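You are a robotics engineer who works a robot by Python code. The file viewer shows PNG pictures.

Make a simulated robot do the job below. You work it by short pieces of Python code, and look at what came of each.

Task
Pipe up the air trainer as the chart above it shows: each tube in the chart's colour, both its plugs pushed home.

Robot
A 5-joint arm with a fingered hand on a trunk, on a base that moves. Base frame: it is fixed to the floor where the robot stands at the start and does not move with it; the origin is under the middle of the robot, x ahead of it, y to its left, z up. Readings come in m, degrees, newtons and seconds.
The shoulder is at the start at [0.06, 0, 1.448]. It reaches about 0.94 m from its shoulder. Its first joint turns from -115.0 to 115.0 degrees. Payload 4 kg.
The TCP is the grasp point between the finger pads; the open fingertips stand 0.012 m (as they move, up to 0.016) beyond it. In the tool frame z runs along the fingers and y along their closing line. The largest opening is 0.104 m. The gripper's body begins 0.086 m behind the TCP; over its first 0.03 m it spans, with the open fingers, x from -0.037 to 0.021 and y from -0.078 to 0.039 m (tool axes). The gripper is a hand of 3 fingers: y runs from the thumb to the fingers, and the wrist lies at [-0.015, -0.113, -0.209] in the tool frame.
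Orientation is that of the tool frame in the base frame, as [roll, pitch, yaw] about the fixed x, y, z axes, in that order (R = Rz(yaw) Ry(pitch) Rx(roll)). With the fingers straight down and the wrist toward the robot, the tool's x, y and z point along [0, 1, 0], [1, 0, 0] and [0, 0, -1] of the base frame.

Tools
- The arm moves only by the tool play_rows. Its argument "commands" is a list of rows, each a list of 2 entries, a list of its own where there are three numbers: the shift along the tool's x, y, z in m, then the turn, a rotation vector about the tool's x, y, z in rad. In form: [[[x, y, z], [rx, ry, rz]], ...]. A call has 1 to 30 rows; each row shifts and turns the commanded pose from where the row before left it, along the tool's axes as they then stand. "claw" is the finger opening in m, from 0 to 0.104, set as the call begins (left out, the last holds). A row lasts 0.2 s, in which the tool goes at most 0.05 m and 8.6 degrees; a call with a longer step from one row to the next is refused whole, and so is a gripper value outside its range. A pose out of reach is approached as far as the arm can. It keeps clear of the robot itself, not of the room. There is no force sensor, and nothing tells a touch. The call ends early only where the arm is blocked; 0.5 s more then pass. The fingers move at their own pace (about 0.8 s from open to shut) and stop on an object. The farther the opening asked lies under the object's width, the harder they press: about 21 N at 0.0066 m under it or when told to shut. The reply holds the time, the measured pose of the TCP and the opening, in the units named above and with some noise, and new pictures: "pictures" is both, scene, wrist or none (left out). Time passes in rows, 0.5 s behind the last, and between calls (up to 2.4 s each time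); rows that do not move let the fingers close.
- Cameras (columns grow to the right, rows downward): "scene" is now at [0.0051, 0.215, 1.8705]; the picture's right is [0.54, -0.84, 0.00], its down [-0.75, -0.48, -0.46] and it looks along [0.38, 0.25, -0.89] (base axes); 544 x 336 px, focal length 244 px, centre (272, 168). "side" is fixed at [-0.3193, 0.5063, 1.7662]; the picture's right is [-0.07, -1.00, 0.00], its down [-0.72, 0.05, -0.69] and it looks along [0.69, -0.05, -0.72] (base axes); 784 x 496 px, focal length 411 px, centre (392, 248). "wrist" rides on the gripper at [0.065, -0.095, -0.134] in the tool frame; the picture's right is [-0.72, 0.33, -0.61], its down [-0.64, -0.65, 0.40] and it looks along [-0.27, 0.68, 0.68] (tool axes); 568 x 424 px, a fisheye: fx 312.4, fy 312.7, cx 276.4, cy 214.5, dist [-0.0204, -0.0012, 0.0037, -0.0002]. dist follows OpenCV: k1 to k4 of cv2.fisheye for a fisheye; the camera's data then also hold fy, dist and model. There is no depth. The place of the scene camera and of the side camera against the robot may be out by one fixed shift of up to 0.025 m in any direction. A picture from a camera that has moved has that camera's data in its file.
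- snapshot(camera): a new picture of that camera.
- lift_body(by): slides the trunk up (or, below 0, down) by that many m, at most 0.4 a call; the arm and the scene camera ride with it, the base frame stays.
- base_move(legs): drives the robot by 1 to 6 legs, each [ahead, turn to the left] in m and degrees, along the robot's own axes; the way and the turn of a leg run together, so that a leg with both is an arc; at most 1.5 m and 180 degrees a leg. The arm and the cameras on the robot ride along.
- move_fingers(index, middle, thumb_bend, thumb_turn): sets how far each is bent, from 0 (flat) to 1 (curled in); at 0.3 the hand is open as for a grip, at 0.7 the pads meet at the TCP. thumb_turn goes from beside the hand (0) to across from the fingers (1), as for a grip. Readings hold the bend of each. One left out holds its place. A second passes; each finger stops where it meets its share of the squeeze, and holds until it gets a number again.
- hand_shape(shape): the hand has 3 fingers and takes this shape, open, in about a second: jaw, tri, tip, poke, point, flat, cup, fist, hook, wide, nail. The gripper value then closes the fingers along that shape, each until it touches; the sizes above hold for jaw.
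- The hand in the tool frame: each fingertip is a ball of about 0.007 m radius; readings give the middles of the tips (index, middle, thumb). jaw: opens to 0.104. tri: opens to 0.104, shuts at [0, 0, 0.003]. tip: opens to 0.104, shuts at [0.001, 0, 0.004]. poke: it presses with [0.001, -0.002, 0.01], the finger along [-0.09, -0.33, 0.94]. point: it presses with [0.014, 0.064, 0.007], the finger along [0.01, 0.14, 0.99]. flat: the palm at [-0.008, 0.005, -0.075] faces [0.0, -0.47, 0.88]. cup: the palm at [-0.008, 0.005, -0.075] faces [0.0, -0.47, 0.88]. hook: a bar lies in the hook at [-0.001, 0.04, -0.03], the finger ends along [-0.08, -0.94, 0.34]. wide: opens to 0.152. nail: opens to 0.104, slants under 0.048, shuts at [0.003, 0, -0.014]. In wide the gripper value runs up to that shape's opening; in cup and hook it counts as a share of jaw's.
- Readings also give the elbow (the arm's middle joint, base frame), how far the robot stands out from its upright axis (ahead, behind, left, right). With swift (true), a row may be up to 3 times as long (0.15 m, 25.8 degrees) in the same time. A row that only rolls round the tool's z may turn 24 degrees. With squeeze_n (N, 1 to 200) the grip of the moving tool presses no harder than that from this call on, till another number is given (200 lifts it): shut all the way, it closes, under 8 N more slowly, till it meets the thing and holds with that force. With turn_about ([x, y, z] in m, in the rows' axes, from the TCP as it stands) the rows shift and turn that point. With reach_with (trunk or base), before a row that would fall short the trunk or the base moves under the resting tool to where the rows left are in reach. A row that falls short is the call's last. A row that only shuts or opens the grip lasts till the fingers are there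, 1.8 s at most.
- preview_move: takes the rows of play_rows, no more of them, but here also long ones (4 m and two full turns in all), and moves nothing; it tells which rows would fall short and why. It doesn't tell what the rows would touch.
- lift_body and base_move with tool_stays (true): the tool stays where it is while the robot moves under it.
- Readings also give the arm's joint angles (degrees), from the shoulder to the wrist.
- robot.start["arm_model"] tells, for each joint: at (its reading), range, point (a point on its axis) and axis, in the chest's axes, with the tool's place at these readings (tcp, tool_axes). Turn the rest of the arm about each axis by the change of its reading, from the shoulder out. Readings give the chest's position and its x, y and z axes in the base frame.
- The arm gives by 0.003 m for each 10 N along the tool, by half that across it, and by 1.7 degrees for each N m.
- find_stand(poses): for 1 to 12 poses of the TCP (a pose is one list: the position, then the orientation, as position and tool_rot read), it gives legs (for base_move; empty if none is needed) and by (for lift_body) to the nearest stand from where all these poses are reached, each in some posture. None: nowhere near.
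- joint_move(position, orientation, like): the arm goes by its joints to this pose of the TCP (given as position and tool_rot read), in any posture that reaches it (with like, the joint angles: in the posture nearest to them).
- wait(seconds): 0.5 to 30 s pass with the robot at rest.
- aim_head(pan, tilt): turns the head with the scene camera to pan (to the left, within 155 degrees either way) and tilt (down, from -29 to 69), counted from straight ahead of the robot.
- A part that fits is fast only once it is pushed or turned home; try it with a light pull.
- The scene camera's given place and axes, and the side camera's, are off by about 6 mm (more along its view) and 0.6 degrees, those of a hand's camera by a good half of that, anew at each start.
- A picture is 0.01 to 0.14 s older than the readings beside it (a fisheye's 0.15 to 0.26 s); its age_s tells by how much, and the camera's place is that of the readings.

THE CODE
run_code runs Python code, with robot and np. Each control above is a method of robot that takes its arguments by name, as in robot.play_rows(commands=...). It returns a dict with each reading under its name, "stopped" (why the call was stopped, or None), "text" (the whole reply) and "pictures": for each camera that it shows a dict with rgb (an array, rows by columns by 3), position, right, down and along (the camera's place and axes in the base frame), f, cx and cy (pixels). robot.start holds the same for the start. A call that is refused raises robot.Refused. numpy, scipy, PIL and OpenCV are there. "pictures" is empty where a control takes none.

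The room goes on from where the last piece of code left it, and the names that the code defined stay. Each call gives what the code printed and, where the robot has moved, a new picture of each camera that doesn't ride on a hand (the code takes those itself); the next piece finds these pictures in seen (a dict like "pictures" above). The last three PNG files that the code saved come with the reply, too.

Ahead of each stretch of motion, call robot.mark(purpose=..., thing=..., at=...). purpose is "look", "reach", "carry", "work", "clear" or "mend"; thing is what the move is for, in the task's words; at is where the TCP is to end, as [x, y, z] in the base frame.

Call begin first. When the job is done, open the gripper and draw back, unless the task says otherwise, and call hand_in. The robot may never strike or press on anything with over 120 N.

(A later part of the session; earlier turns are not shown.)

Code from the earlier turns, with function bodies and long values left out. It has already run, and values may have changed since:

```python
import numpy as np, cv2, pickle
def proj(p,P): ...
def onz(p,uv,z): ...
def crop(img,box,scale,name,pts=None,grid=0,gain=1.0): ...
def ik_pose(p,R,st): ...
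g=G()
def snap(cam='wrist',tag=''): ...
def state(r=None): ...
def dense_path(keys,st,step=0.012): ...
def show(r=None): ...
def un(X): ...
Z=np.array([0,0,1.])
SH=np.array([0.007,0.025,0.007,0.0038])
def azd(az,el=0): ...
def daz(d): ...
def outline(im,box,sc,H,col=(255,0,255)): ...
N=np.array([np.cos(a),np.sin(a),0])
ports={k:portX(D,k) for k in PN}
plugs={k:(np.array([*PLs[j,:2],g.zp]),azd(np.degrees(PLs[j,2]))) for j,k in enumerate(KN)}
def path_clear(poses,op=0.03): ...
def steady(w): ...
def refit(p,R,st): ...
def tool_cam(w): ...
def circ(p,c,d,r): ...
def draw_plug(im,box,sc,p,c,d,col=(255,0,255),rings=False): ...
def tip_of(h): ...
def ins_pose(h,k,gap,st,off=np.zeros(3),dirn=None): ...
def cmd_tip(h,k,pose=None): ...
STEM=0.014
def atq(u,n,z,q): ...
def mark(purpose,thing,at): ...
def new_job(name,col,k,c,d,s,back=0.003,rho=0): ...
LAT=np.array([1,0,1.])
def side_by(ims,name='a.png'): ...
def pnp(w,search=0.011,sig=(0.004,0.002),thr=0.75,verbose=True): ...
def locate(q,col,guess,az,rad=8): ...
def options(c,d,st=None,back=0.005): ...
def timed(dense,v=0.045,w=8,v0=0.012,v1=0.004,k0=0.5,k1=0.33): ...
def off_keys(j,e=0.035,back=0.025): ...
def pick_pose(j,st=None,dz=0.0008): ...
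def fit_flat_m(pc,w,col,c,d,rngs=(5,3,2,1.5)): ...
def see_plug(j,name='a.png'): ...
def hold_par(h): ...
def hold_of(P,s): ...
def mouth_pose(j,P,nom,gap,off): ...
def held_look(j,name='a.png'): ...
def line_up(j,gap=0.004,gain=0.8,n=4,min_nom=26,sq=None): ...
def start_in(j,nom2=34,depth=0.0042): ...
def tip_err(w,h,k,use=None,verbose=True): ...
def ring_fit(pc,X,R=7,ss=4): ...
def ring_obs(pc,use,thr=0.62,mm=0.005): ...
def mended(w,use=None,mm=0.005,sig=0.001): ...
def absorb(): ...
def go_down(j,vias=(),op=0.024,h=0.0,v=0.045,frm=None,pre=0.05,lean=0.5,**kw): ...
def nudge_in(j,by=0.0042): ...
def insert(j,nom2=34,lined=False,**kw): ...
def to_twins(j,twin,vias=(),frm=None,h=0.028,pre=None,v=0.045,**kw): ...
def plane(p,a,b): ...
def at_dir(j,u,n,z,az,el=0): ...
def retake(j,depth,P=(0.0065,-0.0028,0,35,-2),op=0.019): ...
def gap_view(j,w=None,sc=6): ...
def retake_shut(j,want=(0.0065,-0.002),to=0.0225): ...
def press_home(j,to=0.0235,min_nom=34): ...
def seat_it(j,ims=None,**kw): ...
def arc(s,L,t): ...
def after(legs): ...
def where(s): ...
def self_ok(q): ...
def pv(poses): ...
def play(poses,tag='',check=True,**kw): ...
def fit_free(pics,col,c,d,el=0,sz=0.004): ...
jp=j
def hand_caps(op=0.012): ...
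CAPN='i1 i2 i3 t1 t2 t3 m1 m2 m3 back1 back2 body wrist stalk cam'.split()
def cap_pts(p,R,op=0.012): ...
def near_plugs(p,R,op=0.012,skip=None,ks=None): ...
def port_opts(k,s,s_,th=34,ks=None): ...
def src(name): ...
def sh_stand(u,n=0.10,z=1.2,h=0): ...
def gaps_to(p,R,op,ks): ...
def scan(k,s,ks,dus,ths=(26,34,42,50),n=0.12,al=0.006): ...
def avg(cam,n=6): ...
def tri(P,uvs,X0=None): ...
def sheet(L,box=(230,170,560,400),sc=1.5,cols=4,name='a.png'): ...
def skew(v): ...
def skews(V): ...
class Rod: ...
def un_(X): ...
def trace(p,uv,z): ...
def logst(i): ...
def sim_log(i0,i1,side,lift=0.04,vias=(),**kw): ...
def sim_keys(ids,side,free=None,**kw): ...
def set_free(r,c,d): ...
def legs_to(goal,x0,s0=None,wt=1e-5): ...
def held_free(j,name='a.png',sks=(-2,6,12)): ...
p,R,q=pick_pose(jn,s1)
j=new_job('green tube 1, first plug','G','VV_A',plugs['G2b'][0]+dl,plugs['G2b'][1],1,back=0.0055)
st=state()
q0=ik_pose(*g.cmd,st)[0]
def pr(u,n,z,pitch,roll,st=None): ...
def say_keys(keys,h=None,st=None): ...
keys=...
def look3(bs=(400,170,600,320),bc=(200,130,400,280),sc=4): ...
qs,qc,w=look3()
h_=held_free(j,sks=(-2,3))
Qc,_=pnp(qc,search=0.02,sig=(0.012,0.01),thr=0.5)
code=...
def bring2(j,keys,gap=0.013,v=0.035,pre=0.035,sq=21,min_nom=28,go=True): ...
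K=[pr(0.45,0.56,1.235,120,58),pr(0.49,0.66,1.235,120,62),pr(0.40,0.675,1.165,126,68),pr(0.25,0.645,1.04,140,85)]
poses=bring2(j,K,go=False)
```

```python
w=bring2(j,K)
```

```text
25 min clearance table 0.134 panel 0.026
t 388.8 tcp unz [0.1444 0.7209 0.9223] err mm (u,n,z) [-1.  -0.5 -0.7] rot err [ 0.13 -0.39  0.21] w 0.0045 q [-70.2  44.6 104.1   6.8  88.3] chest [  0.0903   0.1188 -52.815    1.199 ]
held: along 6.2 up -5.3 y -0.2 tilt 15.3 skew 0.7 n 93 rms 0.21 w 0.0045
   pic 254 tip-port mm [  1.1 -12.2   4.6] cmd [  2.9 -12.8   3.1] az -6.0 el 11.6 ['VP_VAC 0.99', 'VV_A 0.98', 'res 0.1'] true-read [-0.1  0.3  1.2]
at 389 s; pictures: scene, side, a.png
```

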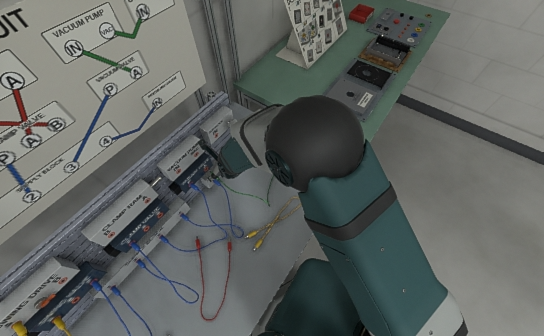

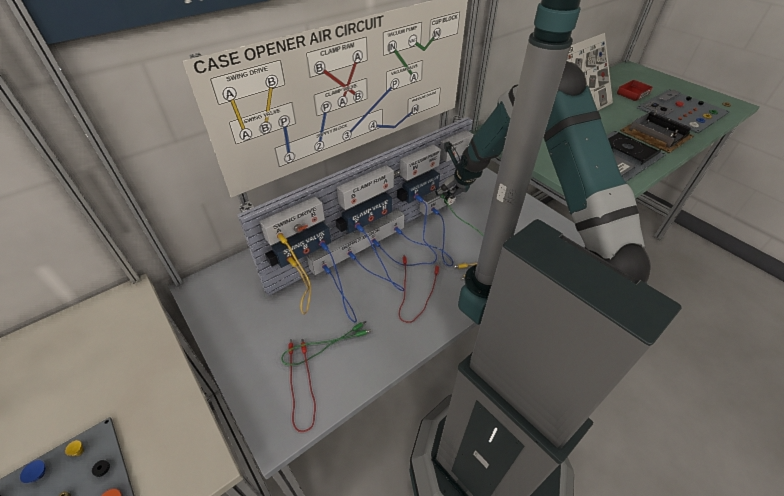

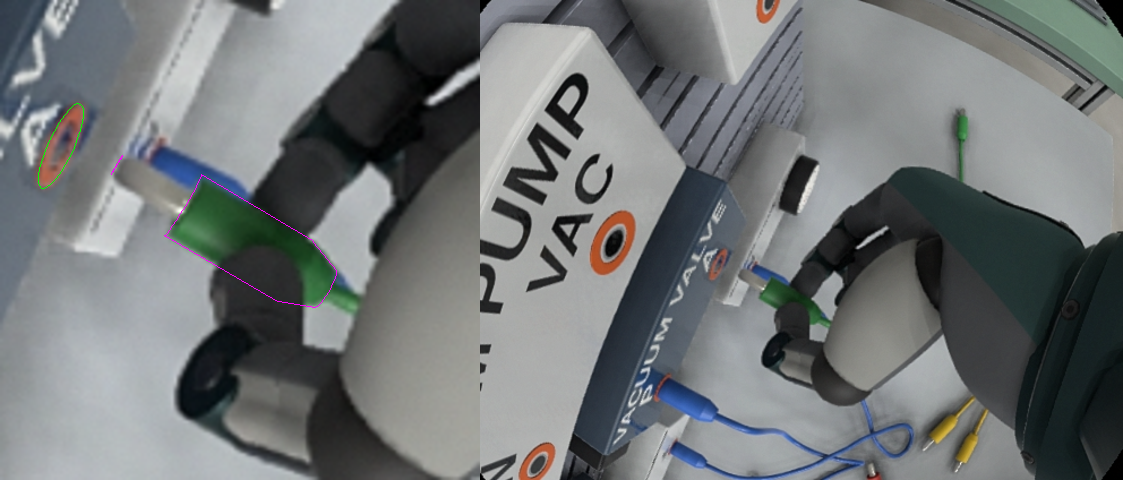

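```python
ok=insert(j,min_nom=26,sq=9); print(ok)
```

```text
min clearance table 0.131 panel 0.011
held: along 6.0 up -5.6 y -0.0 tilt 17.8 skew -2.2 n 104 rms 0.19 w 0.0050
   pic 255 tip-port mm [-2.2 -3.5 -0.6] cmd [-0.8 -4.3 -1.9] az -2.3 el 8.6 ['VP_VAC 0.99', 'VV_A 0.96', 'res 0.2'] true-read [-0.6 -0.   1.3]
off [ 1.5  0.  -1.2]
min clearance table 0.132 panel 0.000
pic 256 VV_A depth 4.2 mm az 0.6 el -1.4 off [ 0.1 -0.1] n 89 rms 0.32 sd [0.1 0.3 1. ]
    ['VP_VAC 0.98', 'VV_A 0.82', 'res 0.1'] in tool: along 5.2 up -6.0 y -0.0 tilt 35.7 skew -1.7
off [ 0.7 -0.  -2.7]
   behind cmd 7.4 mm, w 0.0054
pic 257 VV_A depth 13.8 mm az 2.2 el 0.5 off [ 0.3 -0.2] n 61 rms 0.28 sd [0.1 0.4 1.6]
    ['VP_VAC 0.99', 'res 0.1'] in tool: along 0.4 up -5.8 y 1.2 tilt 36.5 skew -4.1
   ahead of cmd 4.0 mm, w 0.0045
pic 258 VV_A depth 13.7 mm az -1.9 el 2.9 off [0.1 0.1] n 54 rms 0.46 sd [0.2 0.4 3.8]
    ['VP_VAC 0.98', 'VV_A 0.63', 'res 1.2'] in tool: along 3.0 up -5.6 y 0.8 tilt 32.3 skew -1.9
HOME VV_A
True
at 396 s; pictures: scene, side, a.png
```

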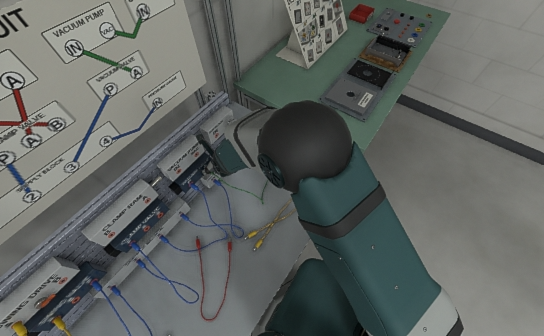

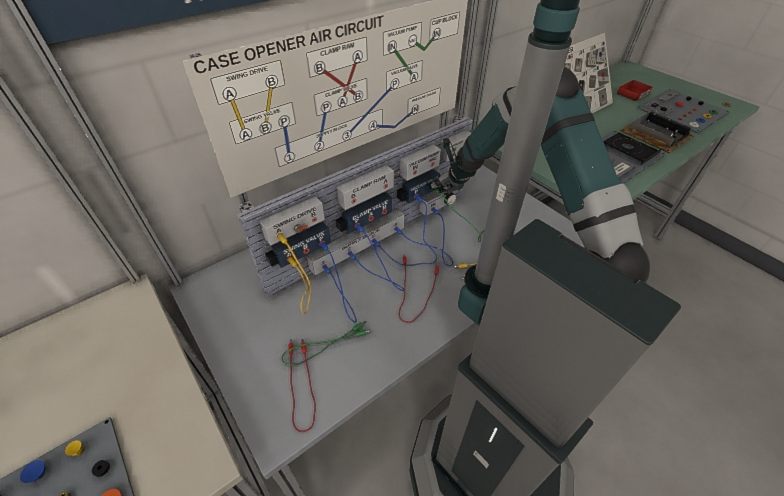

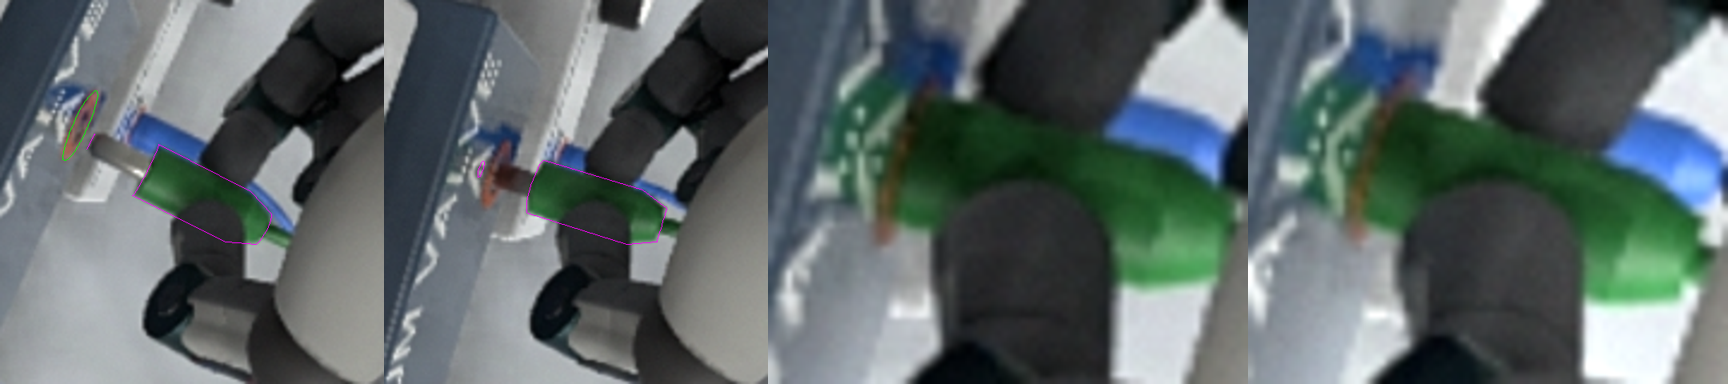

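```python
w=j.w; pc=mended(g.pics[257]); w=g.pics[257]
crop(w['rgb'],(0,0,568,424),2,None,gain=1.3,grid=40).save('a.png')
qc=avg('scene',4); Qc,_=pnp(qc,search=0.02,sig=(0.012,0.01),thr=0.5); crop(qc['rgb'],(190,150,320,280),6,None,gain=1.35,grid=10).save('b.png')
```

```text
at 396 s; pictures: a.png, b.png
```

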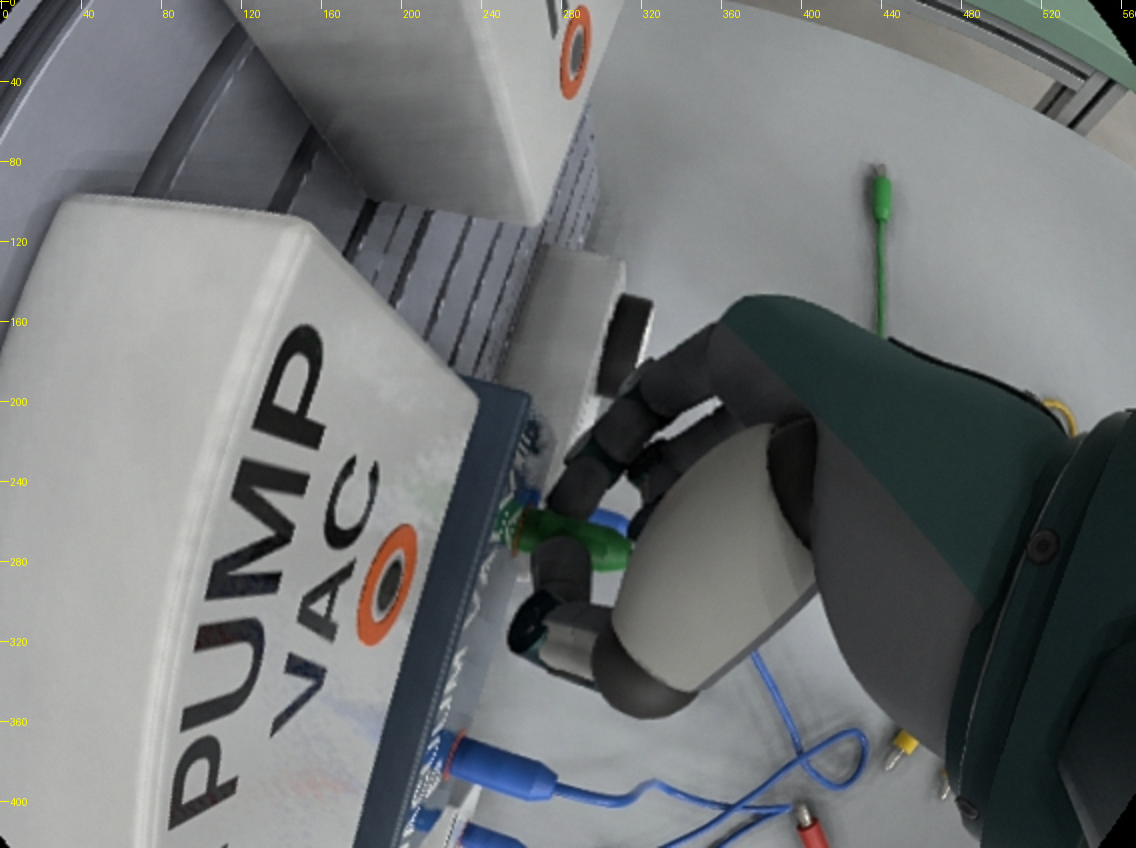

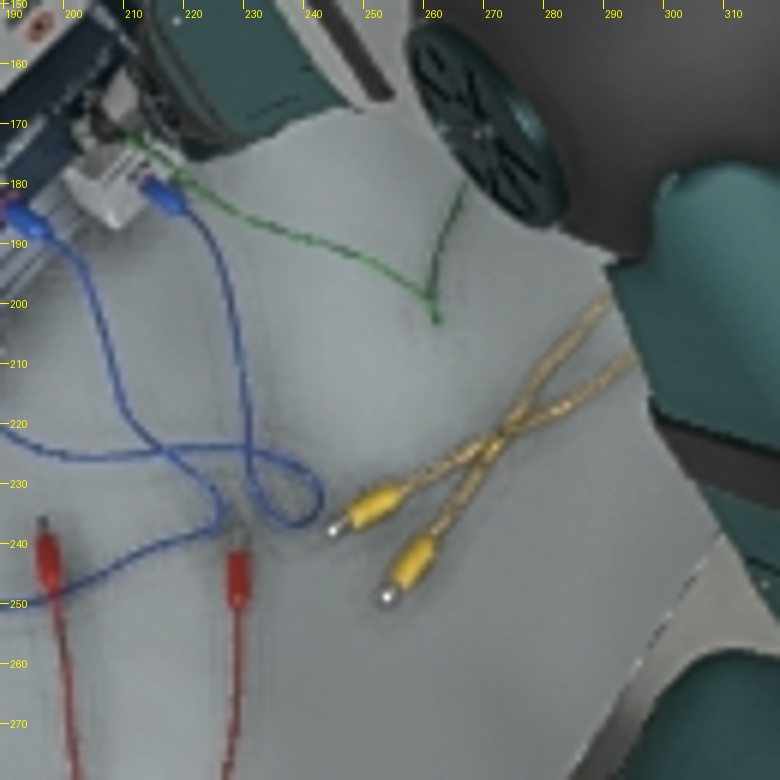

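```python
a=onz(pc,np.array([440.5,99]),g.zp); t_=onz(pc,np.array([440,135]),g.zp-0.003); print(un(a),daz(a-t_))
r_=fit_flat_m(pc,w,'G',a,azd(daz(a-t_))); print(un(r_[0]),daz(r_[1]),len(r_[2]),r_[3]); plugs['G2a']=r_[:2]
plugs['Y2a']=locate(Qc,'Y',(251,233),68,rad=4); plugs['Y2b']=locate(Qc,'Y',(258,243),100,rad=4); plugs['R2b']=locate(Qc,'R',(228.5,245.5),-45,rad=4); plugs['R2a']=locate(Qc,'R',(197,243),-37,rad=4)
for u,n in ((0.011,0.1445),(0.1,0.135),(0.2,0.135),(0.3,0.135)):
    s_=sh_stand(u,n,h=-50); print(u)
    for nm in ('G2a','Y2a','Y2b','R2a','R2b'): print(' ',nm,end=''); options(*plugs[nm],s_)
    print()
```

```text
[0.3969 0.6282 0.7868] -85.05051131096019
[0.3985 0.628  0.7868] -87.2328287888809 59 0.20655090736316464
   Y [0.0867 0.5565 0.7868] az 65.3 rms 0.39 n 25
   Y [0.0759 0.5177 0.7868] az 89.9 rms 0.40 n 26
   R [0.0143 0.5931 0.7868] az -49.3 rms 0.39 n 26
   R [-0.041   0.6851  0.7868] az -36.5 rms 0.41 n 26
0.011
  G2a  s -1 tilt 39.4 [-13.  70.  96. -37. -54.] [0.005 3.    0.082 4.   ]
  Y2a  s 1 tilt 8.0 [-36.  60. 128. -46.  13.] [0.007 3.    0.153 4.   ]
  Y2b  s -1 tilt 6.6 [-41.  67.  92.  59. 169.] [ 0.007  3.     0.081 18.   ]
  R2a  s -1 tilt 51.1 [-58.  70. 111. -62. -64.] [0.004 3.    0.054 2.   ]
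  R2b  s -1 tilt 38.1 [-51.  65. 126. -63. -52.] [0.005 3.    0.135 6.   ]

0.1
  G2a  s -1 tilt 29.3 [-20.  66. 102. -34. -43.] [0.006 3.    0.084 4.   ]
  Y2a  s 1 tilt 17.8 [-47.  62. 129. -52.  28.] [0.007 3.    0.155 4.   ]
  Y2b  s 1 tilt 0.3 [-50.  60. 133. -50.   0.] [0.007 3.    0.184 4.   ]
  R2a  s -1 tilt 35.8 [-66.  66. 105. -41. -50.] [0.005 3.    0.05  6.   ]
  R2b  s -1 tilt 25.0 [-61.  62. 122. -47. -38.] [0.006 3.    0.13  6.   ]

0.2
  G2a  s -1 tilt 19.9 [-28.  62. 109. -33. -31.] [0.006 3.    0.086 4.   ]
  Y2a  s 1 tilt 32.0 [-60.  67. 128. -62.  46.] [0.006 3.    0.158 4.   ]
  Y2b  s 1 tilt 10.8 [-64.  61. 131. -50.  18.] [0.007 3.    0.184 4.   ]
  R2a  s -1 tilt 24.9 [-74.  67.  96. -26. -38.] [0.006 3.    0.045 8.   ]
  R2b  s -1 tilt 14.8 [-72.  61. 116. -36. -24.] [0.007 3.    0.123 8.   ]

0.3
  G2a  s -1 tilt 11.2 [-38.  61. 114. -33. -18.] [0.007 3.    0.088 4.   ]
  Y2a  s 1 tilt 54.8 [-73.  78. 120. -80.  67.] [-0.002  7.     0.162  4.   ]
  Y2b  s 1 tilt 21.7 [-76.  63. 126. -51.  33.] [0.006 3.    0.184 4.   ]
  R2a  s -1 tilt 17.3 [-82.  70.  83. -14. -27.] [0.007 3.    0.039 8.   ]
  R2b  s -1 tilt 7.2 [-81.  62. 106. -26. -12.] [0.007 3.    0.118 8.   ]
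at 396 s; pictures: none, as the robot has not moved
```

```python
jp=j; j=new_job('green tube 1, second plug','G','VP_IN',*plugs['G2a'],-1,back=0.0055); st=state(); p,R,q=pick_pose(j); print(np.round(q),g.bias)
K=off_keys(jp); q0=ik_pose(*K[-1],st)[0]; vias=[(0.235,0.635,0.99,0.25),(0.34,0.60,0.93,0.85)]
keys=K+[atq(u,n,z,q0+f*(q-q0)) for u,n,z,f in vias]+[refit(p+Z*0.065,R,st),refit(p+Z*0.03,R,st)]; say_keys(keys); P_=dense_path(keys,st,0.01); print(path_clear(P_,0.023),[x for x in (near_plugs(*a,0.023,'VV_A') for a in P_) if x])
```

```text
Traceback (most recent call last):
  File "code219", line 1, in <module>
    jp=j; j=new_job('green tube 1, second plug','G','VP_IN',*plugs['G2a'],-1,back=0.0055); st=state(); p,R,q=pick_pose(j); print(np.round(q),g.bias)
                                                                                                                                             ^^^^^^
AttributeError: 'G' object has no attribute 'bias'
at 396 s; pictures: none, as the robot has not moved
```

```python
print(jp.k,j.k); st=state(); p,R,q=pick_pose(j); print(np.round(q))
K=off_keys(jp); q0=ik_pose(*K[-1],st)[0]; vias=[(0.235,0.635,0.99,0.25),(0.34,0.60,0.93,0.85)]
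keys=K+[atq(u,n,z,q0+f*(q-q0)) for u,n,z,f in vias]+[refit(p+Z*0.065,R,st),refit(p+Z*0.03,R,st)]; say_keys(keys); P_=dense_path(keys,st,0.01); print(path_clear(P_,0.023),[x for x in (near_plugs(*a,0.023,'VV_A') for a in P_) if x])
```

```text
VV_A VP_IN
[-49.  70.  96. -37. -54.]
   [0.147 0.751 0.925] q [-71.  47. 101.   4.  97.]
   [0.158 0.747 0.94 ] q [-70.  45. 102.   6.  96.]
   [0.167 0.726 0.953] q [-68.  41. 106.   5.  94.]
   [0.235 0.635 0.99 ] q [-58.  29. 120.  -3.  57.]
   [0.34 0.6  0.93] q [-51.  41. 119. -27. -31.]
   [0.404 0.628 0.843] q [-49.  59. 102. -34. -54.]
   [0.404 0.628 0.808] q [-49.  65.  99. -36. -54.]
min clearance table 0.034 panel 0.011 []
at 396 s; pictures: none, as the robot has not moved
```

```python
w=go_down(j,vias=vias,frm=jp,op=0.023,h=0.03,pre=0.035,lean=0.0)
```

```text
tilt 39.3 q [-49.  70.  96. -37. -54.] clear [0.004 3.    0.083 4.   ]
25 min clearance table 0.034 panel 0.011
pic 263 off cmd mm [-1.5 -0.1 -0.9] deg [ 0.06  0.29 -0.15]
ports ['res 0.0'] true-read mm [-0.4  0.4  1.6]
plug [0.3989 0.6335 0.7868] az -88.6 n 117 rms 0.29 moved [0.4 5.5 0. ]
in tool: along 7.9 up -31.5 y 5.1 tilt 39.0 skew -1.2
at 402 s; pictures: scene, side, a.png
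```

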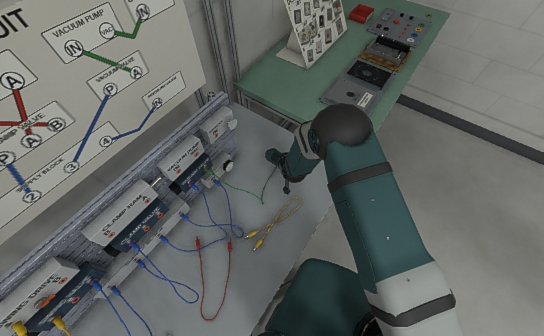

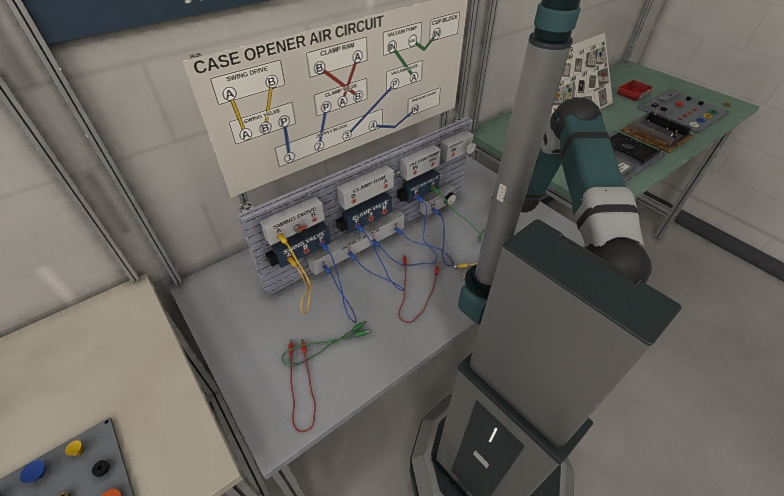

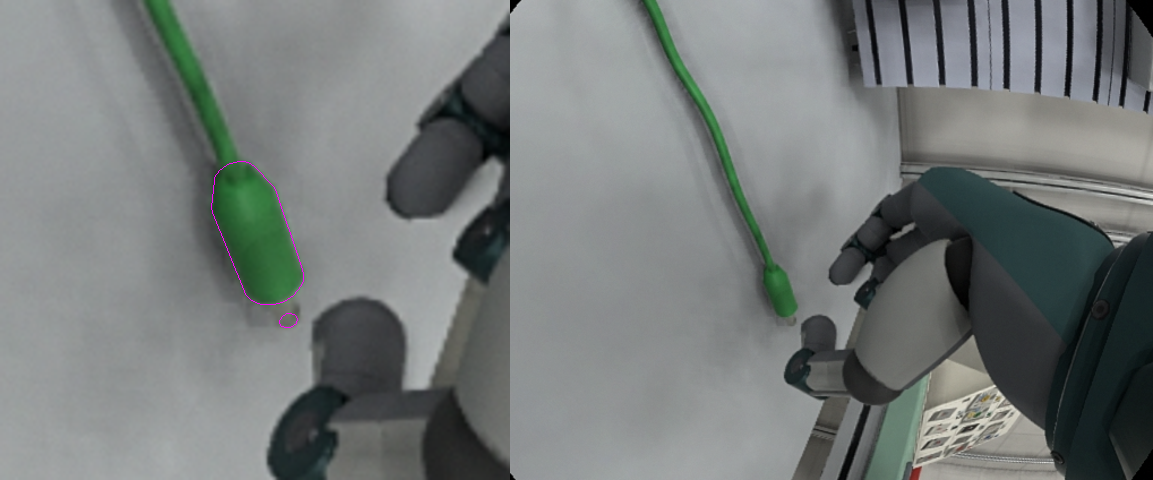

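```python
code='''
def land(j,op=0.023):
    st=state(); p,R,q=pick_pose(j); print('tilt %.1f'%j.th,np.round(q)); keys=[g.cmd,refit(p+Z*0.016,R,st),(p,R)]
    poses=timed(dense_path(keys,st,0.002),v=0.02,v0=0.008,v1=0.003); mark('reach',j.name,p); play(poses+[poses[-1]]*2,'at '+j.name,pictures='none'); return see_plug(j)
'''
open('lib54.py','w').write(code); exec(code)
j.c=j.fit[0]-0.0007*N; j.d=azd(-88); w=land(j); show()
```

```text
tilt 37.8 [-50.  69.  94. -35. -52.]
pic 264 off cmd mm [-0.8  0.2  1. ] deg [-0.07 -0.09  0.1 ]
ports ['res 0.0'] true-read mm [-0.4  0.4  1.6]
plug [0.3993 0.634  0.7868] az -88.5 n 77 rms 0.27 moved [0.4 1.1 0. ]
in tool: along 7.1 up -3.4 y 0.5 tilt 37.8 skew -0.5
t 403.6 tcp unz [0.4038 0.6337 0.7776] err mm (u,n,z) [-0.1  0.7  0.2] rot err [-0.16 -0.02 -0.06] w 0.0243 q [-49.6  69.4  94.6 -34.9 -52.3] chest [  0.0903   0.1189 -52.815    1.1987]
at 404 s; pictures: scene, side, a.png
```

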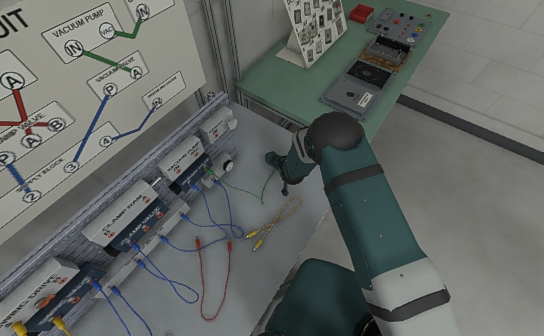

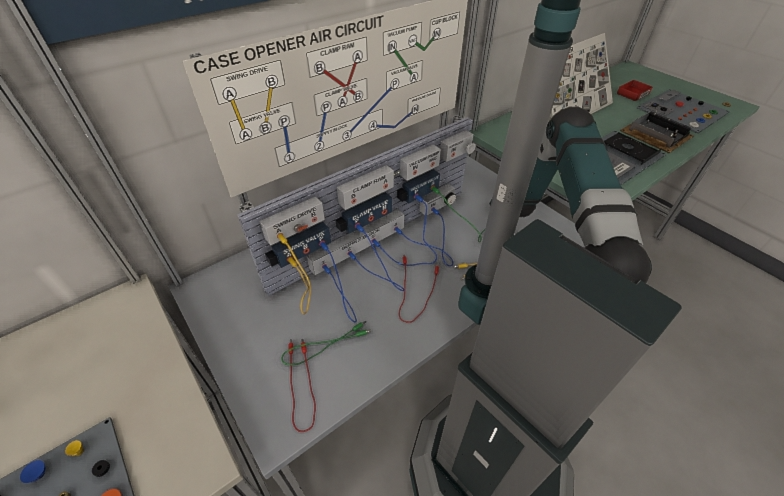

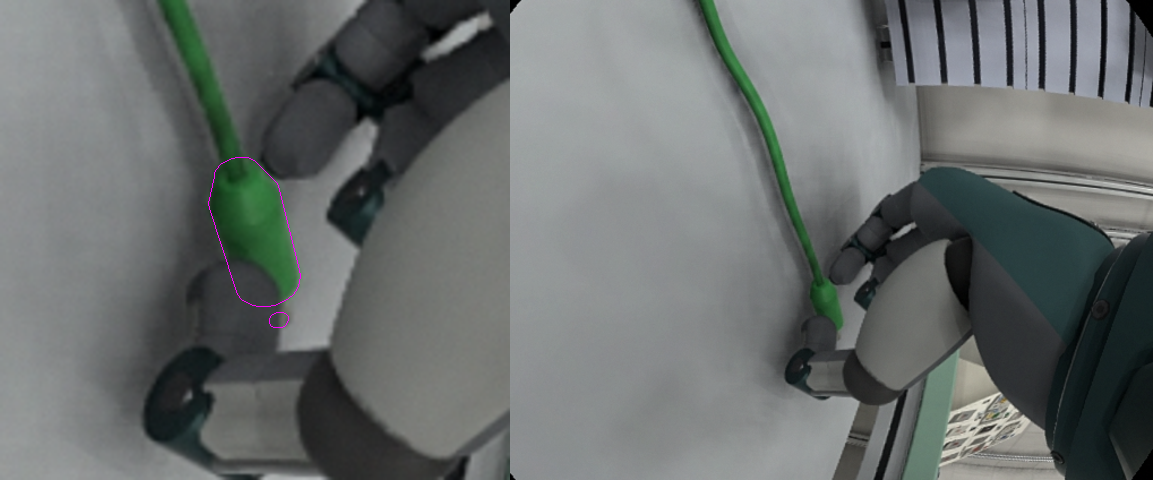

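```python
play([refit(g.cmd[0]-Z*0.001+0.001*j.d,g.cmd[1],state())],'close '+j.name,claw=0.0,squeeze_n=5,pictures='none'); show()
if g.last['grip_width']>0.0175: play([g.cmd],'close '+j.name,pictures='none')
j.h=hold_of([0.006,-0.003,0,j.th-2,0],-1); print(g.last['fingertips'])
print(src('finger_mask')[1]); print(src('plug_edges')[1]); print(src('plug_hull')[1]); print(src('tip_of')[1]); print(src('held_axes')[1])
w=steady(snap()); box=(210,190,370,350); im=crop(w['rgb'],box,4,None,gain=1.4); im2=im.copy(); draw_plug(im,box,4,tool_cam(w),*j.h); side_by([im,im2])
```

```text
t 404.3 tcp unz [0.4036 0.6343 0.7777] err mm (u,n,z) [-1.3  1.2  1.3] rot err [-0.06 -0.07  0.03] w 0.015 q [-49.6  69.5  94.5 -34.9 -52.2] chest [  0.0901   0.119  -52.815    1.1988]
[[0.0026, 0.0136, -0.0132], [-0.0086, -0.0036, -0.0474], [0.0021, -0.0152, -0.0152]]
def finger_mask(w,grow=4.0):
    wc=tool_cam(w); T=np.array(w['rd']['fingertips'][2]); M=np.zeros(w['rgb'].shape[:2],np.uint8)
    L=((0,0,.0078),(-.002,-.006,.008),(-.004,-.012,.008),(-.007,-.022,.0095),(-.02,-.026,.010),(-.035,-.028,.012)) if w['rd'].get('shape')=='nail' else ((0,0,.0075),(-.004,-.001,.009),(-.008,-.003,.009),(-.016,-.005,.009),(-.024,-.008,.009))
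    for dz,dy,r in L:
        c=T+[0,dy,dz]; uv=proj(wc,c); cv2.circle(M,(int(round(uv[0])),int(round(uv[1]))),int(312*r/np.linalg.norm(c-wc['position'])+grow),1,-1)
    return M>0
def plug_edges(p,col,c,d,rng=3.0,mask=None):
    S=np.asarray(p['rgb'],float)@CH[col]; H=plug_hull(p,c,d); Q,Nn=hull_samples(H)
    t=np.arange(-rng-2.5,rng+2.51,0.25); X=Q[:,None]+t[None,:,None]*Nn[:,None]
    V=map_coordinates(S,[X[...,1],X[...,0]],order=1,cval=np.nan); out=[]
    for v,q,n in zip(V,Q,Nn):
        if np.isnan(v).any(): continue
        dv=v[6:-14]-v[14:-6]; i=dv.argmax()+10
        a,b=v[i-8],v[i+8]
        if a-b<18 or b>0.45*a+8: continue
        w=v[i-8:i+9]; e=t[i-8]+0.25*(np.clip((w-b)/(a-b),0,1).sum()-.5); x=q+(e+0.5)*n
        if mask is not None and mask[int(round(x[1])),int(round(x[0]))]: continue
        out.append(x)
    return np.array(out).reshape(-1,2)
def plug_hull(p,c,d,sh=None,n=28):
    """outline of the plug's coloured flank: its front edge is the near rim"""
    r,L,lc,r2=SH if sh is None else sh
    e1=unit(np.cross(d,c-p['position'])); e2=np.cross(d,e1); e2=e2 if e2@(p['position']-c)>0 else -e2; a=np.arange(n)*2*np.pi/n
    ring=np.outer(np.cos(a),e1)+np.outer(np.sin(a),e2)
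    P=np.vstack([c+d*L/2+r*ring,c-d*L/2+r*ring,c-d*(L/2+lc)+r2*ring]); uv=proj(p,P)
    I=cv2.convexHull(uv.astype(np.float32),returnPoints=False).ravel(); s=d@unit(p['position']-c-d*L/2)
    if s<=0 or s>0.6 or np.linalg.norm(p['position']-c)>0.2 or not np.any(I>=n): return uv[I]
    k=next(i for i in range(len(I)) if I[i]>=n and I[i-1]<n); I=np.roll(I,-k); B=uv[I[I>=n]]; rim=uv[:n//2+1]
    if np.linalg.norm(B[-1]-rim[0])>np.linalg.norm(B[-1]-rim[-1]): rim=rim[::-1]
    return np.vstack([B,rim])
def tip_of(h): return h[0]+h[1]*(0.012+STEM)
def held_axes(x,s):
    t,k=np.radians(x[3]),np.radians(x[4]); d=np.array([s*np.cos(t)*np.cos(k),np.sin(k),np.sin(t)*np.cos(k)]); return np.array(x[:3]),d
at 404 s; pictures: scene, side, a.png
```

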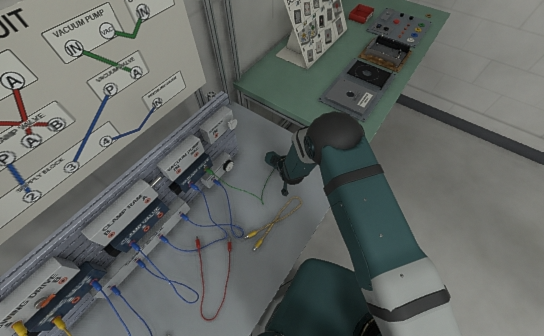

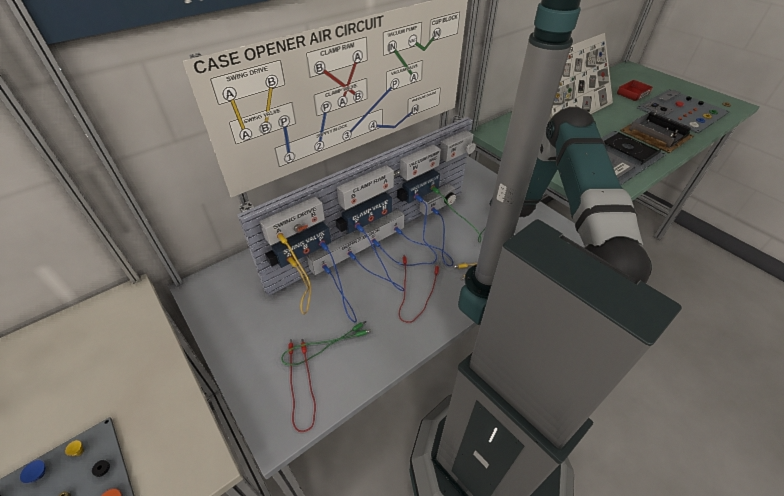

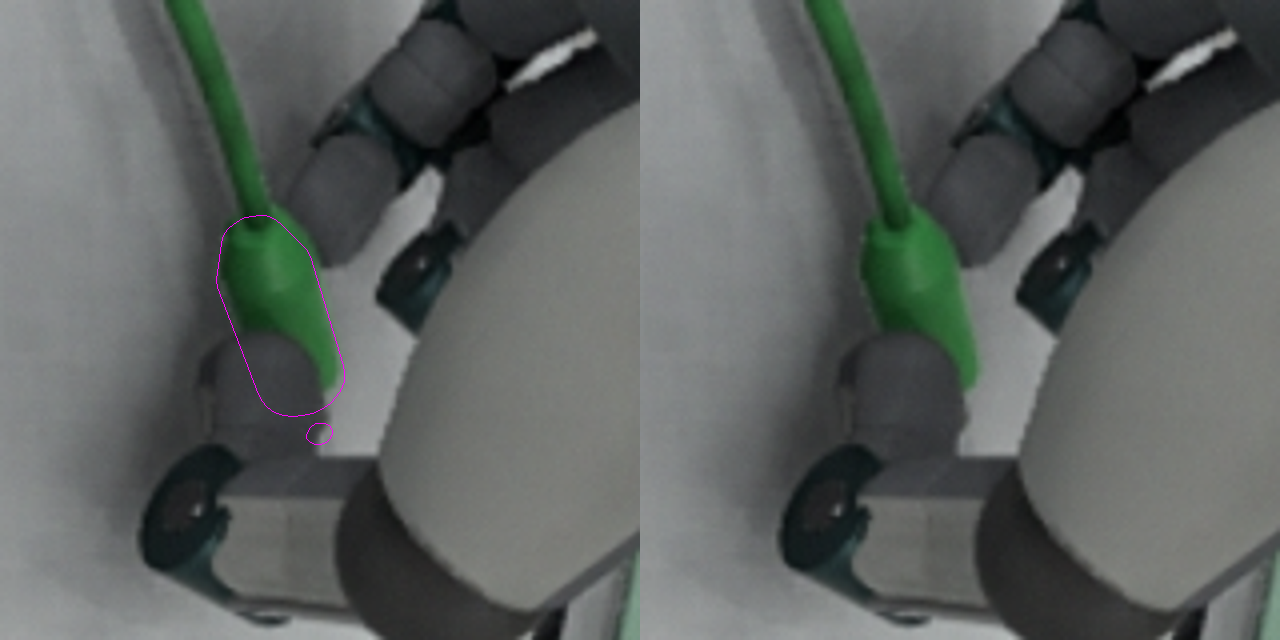

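```python
st=state(); q0=ik_pose(*g.cmd,st)[0]; P=hold_par(j.h); goal=mouth_pose(j,P,P[3],0.013,g.off); q1=ik_pose(*goal,st)[0]; print(np.round(q0),np.round(q1))
K=[refit(g.cmd[0]+Z*0.05,g.cmd[1],st)]+[atq(u,n,z,q0+f*(q1-q0)) for u,n,z,f in ((0.33,0.62,0.93,0.25),(0.20,0.63,1.02,0.6),(0.09,0.65,1.025,0.95))]
poses=bring2(j,K,go=False,pre=0.03)
w=bring2(j,K,pre=0.03,sq=12)
```

```text
[-49.  70.  94. -35. -52.] [ -84.   31.  107.   14. -117.]
21 min clearance table 0.016 panel 0.034
   [0.405 0.633 0.776] q [-49.  70.  94. -35. -52.] az -88 el 2
   [0.405 0.633 0.826] q [-49.  62.  99. -32. -52.] az -88 el 2
   [0.33 0.62 0.93] q [-55.  42. 116. -22. -68.] az -70 el 6
   [0.2  0.63 1.02] q [-69.  23. 124.  -5. -91.] az -37 el 7
   [0.09  0.65  1.025] q [ -82.   22.  123.    6. -113.] az -5 el 1
   [0.077 0.697 1.022] q [ -84.   28.  113.   11. -117.] az 0 el 0
   [0.077 0.727 1.022] q [ -84.   31.  107.   14. -117.] az 0 el 0
[]
21 min clearance table 0.016 panel 0.034
t 409.1 tcp unz [0.0769 0.7248 1.0222] err mm (u,n,z) [-0.2 -2.   0.5] rot err [0.06 0.15 0.07] w 0.0077 q [ -84.    31.4  107.    13.8 -116.6] chest [  0.0903   0.1189 -52.815    1.1987]
held: along 3.1 up -3.5 y -0.0 tilt 29.8 skew 0.1 n 85 rms 0.18 w 0.0077
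   pic 266 tip-port mm [  0.1 -17.3   1.4] cmd [ -0.3 -15.7   0.4] az 4.4 el 4.1 ['SD_B 0.96', 'CR_B 0.98', 'VP_VAC 0.99', 'CB_IN 0.99', 'SV_B 0.95', 'res 0.1'] true-read [ 0.6 -0.1 -0.1]
at 409 s; pictures: scene, side, a.png
```

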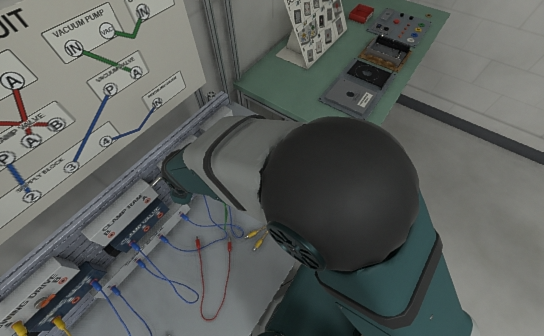

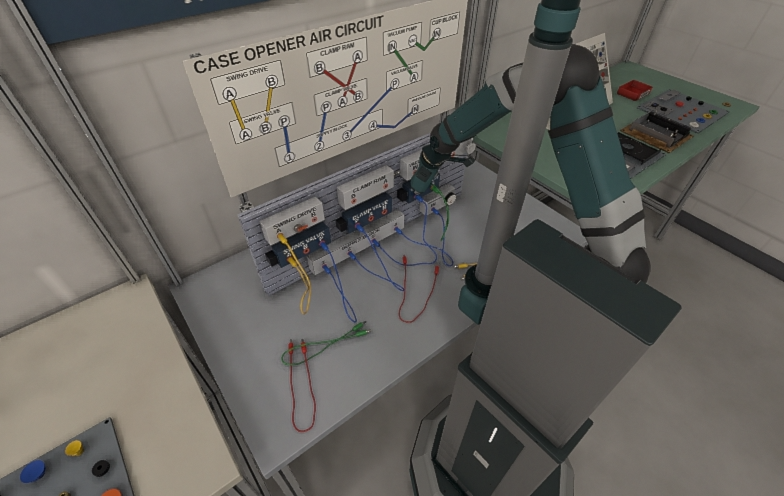

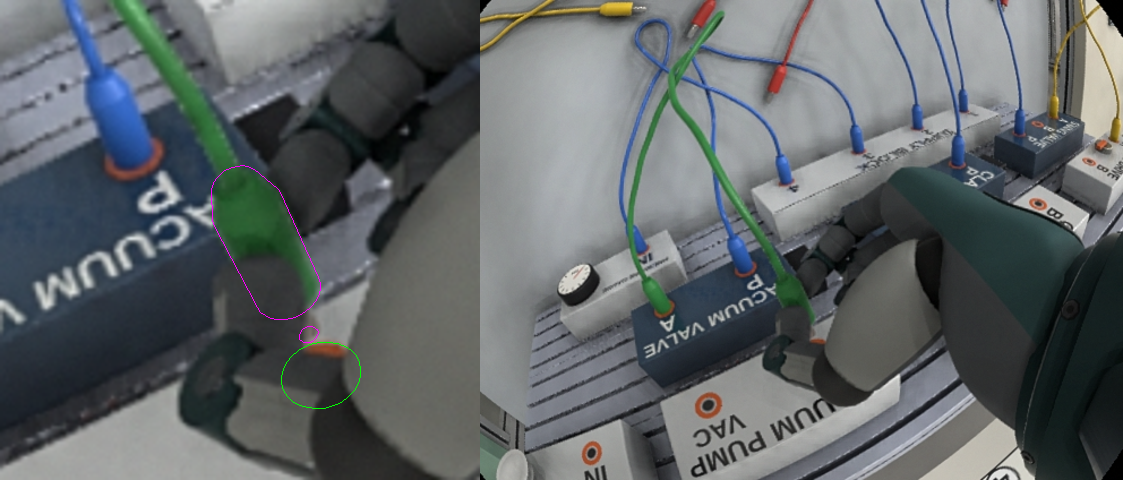

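```python
st=state()
for th in (30,34,38,42,46):
    h=hold_of([0.0031,-0.0035,0,th,0],-1); p,R=ins_pose(h,j.k,-0.014,st); X,r,n=cap_pts(p,R,0.008); dn=(ports[j.k]@N-X@N-r); print(th,np.round(ik_pose(p,R,st)[0]),{CAPN[i]:round(1e3*dn[n==i].min(),1) for i in set(n) if dn[n==i].min()<0.015})
print(g.last['fingertips']); print(src('gap_view')[1]); print(src('in_port')[1]); print(src('cmd_tip')[1])
line_up(j,min_nom=26); j.im.resize((720,720)).save('a.png')
```

```text
Traceback (most recent call last):
  File "code225", line 3, in <module>
    h=hold_of([0.0031,-0.0035,0,th,0],-1); p,R=ins_pose(h,j.k,-0.014,st); X,r,n=cap_pts(p,R,0.008); dn=(ports[j.k]@N-X@N-r); print(th,np.round(ik_pose(p,R,st)[0]),{CAPN[i]:round(1e3*dn[n==i].min(),1) for i in set(n) if dn[n==i].min()<0.015})
                                                                                                                                                                                                                           ~~~~~~~~~~~~^^
ValueError: zero-size array to reduction operation minimum which has no identity
at 409 s; pictures: none, as the robot has not moved
```

```python
st=state()
for th in (30,34,38,42,46):
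    h=hold_of([0.0031,-0.0035,0,th,0],-1); p,R=ins_pose(h,j.k,-0.014,st); X,r,n=cap_pts(p,R,0.008); n=np.array(n); dn=(ports[j.k]@N-X@N-r); print(th,np.round(ik_pose(p,R,st)[0]),{CAPN[i]:round(float(1e3*dn[n==i].min()),1) for i in set(n.tolist()) if dn[n==i].min()<0.015})
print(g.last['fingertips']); print(src('gap_view')[1]); print(src('in_port')[1]); print(src('cmd_tip')[1])
line_up(j,min_nom=26); j.im.resize((720,720)).save('a.png')
```

```text
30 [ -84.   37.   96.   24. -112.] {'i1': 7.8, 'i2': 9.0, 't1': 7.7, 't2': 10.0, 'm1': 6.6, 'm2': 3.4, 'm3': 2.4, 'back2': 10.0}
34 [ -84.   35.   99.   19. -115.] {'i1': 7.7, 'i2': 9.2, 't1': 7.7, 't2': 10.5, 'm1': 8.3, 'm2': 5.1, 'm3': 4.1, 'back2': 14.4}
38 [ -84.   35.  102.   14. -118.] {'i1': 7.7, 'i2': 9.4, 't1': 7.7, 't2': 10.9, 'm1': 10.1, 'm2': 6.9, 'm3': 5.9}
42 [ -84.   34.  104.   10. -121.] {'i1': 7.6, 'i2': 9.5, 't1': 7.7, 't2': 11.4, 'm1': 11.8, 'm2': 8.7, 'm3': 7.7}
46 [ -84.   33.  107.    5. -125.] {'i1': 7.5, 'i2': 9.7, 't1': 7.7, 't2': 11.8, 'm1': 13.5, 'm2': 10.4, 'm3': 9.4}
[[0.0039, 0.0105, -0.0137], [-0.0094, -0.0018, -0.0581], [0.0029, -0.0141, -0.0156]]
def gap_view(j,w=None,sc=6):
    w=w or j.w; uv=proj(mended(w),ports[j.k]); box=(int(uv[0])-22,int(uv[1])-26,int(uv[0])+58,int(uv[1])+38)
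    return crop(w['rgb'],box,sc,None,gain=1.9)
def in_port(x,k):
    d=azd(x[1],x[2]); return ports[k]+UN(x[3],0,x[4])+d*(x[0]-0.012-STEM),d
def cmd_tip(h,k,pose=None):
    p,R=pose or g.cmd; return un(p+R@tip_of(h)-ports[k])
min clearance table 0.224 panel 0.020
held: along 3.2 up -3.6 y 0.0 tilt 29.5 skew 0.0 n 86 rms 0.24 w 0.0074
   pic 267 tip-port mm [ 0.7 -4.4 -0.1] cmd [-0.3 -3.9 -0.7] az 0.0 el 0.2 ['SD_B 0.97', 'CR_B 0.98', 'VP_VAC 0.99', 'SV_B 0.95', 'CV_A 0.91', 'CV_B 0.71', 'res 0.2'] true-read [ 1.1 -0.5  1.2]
at 411 s; pictures: scene, side, a.png
```

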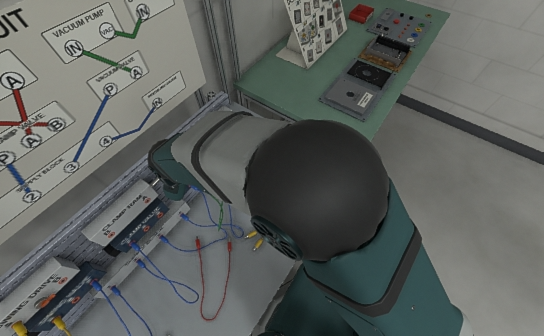

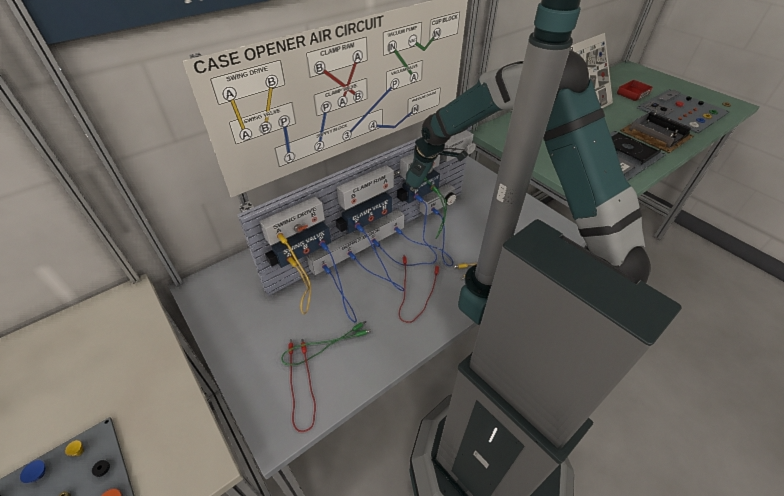

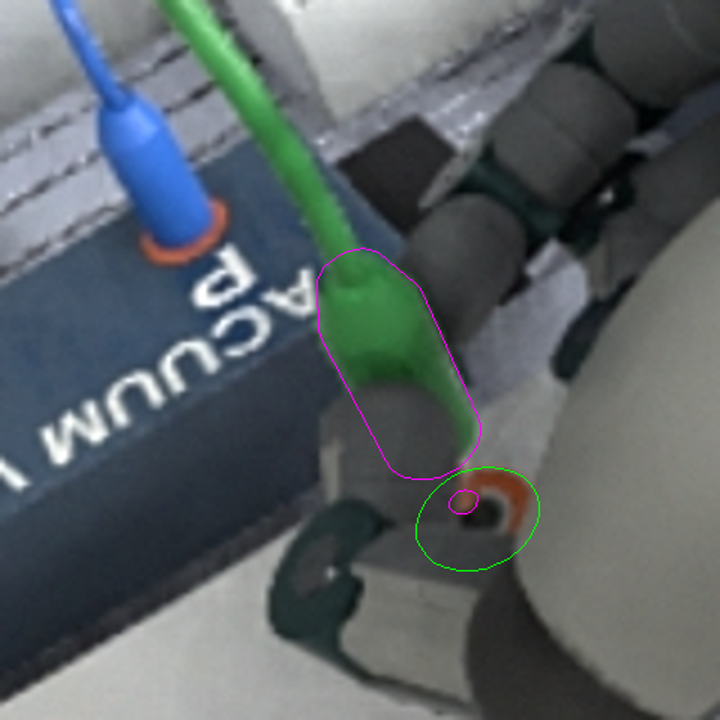

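```python
ims=[]
for i in (265,266,267):
    w_=g.pics[i]; box=(270,270,325,325); im=crop(w_['rgb'],box,10,None,gain=1.7); 
    ims.append(im)
im=ims[-1].copy(); tc=tool_cam(j.w); tip=tip_of(j.h)
for b in (0,0.005,0.010): outline(im,box,10,circ(tc,tip-b*j.h[1],j.h[1],0.003),(255,0,255))
side_by(ims[1:]+[im]); print(STEM,SH)
```

```text
0.014 [0.0065 0.024  0.0065 0.0041]
at 411 s; pictures: a.png
```

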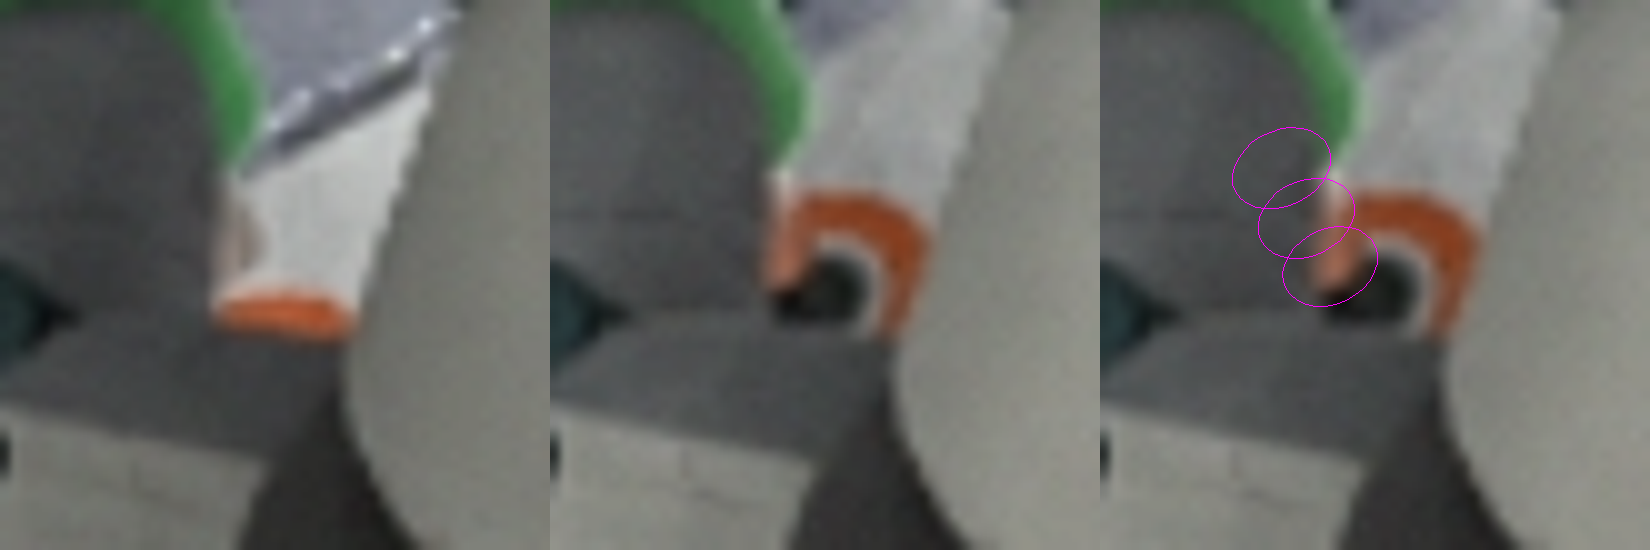

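```python
code='''
def gap_view(j,w=None,sc=6):
    w=w or j.w; uv=proj(mended(w),ports[j.k]); u,v=int(uv[0]),int(uv[1])
    return crop(w['rgb'],(u-22,v-26,u+58,v+38) if j.s>0 else (u-44,v-44,u+36,v+20),sc,None,gain=1.9)
def enter(j,nom2=34):
    old=j.off.copy(); j.off=(cmd_tip(j.h,j.k)-j.e)*LAT; j.off=old+0.85*(j.off-old); print('off',np.round(1e3*j.off,1)); start_in(j,nom2); side_by([j.im,gap_view(j).resize((600,480))])
'''
open('lib55.py','w').write(code); exec(code)
enter(j,36)
```

```text
off [-0.9  0.  -0.7]
min clearance table 0.224 panel 0.014
pic 268 VP_IN depth 2.1 mm az -1.3 el -2.0 off [-0.   0.1] n 62 rms 0.16 sd [1.  0.6 1.6]
    ['SD_B 0.96', 'CR_B 0.98', 'VP_VAC 0.99', 'CB_IN 0.99', 'SV_B 0.94', 'CV_A 0.98', 'CV_B 0.98', 'res 0.1'] in tool: along 2.0 up -3.2 y -1.0 tilt 38.5 skew 0.7
at 412 s; pictures: scene, side, a.png
```

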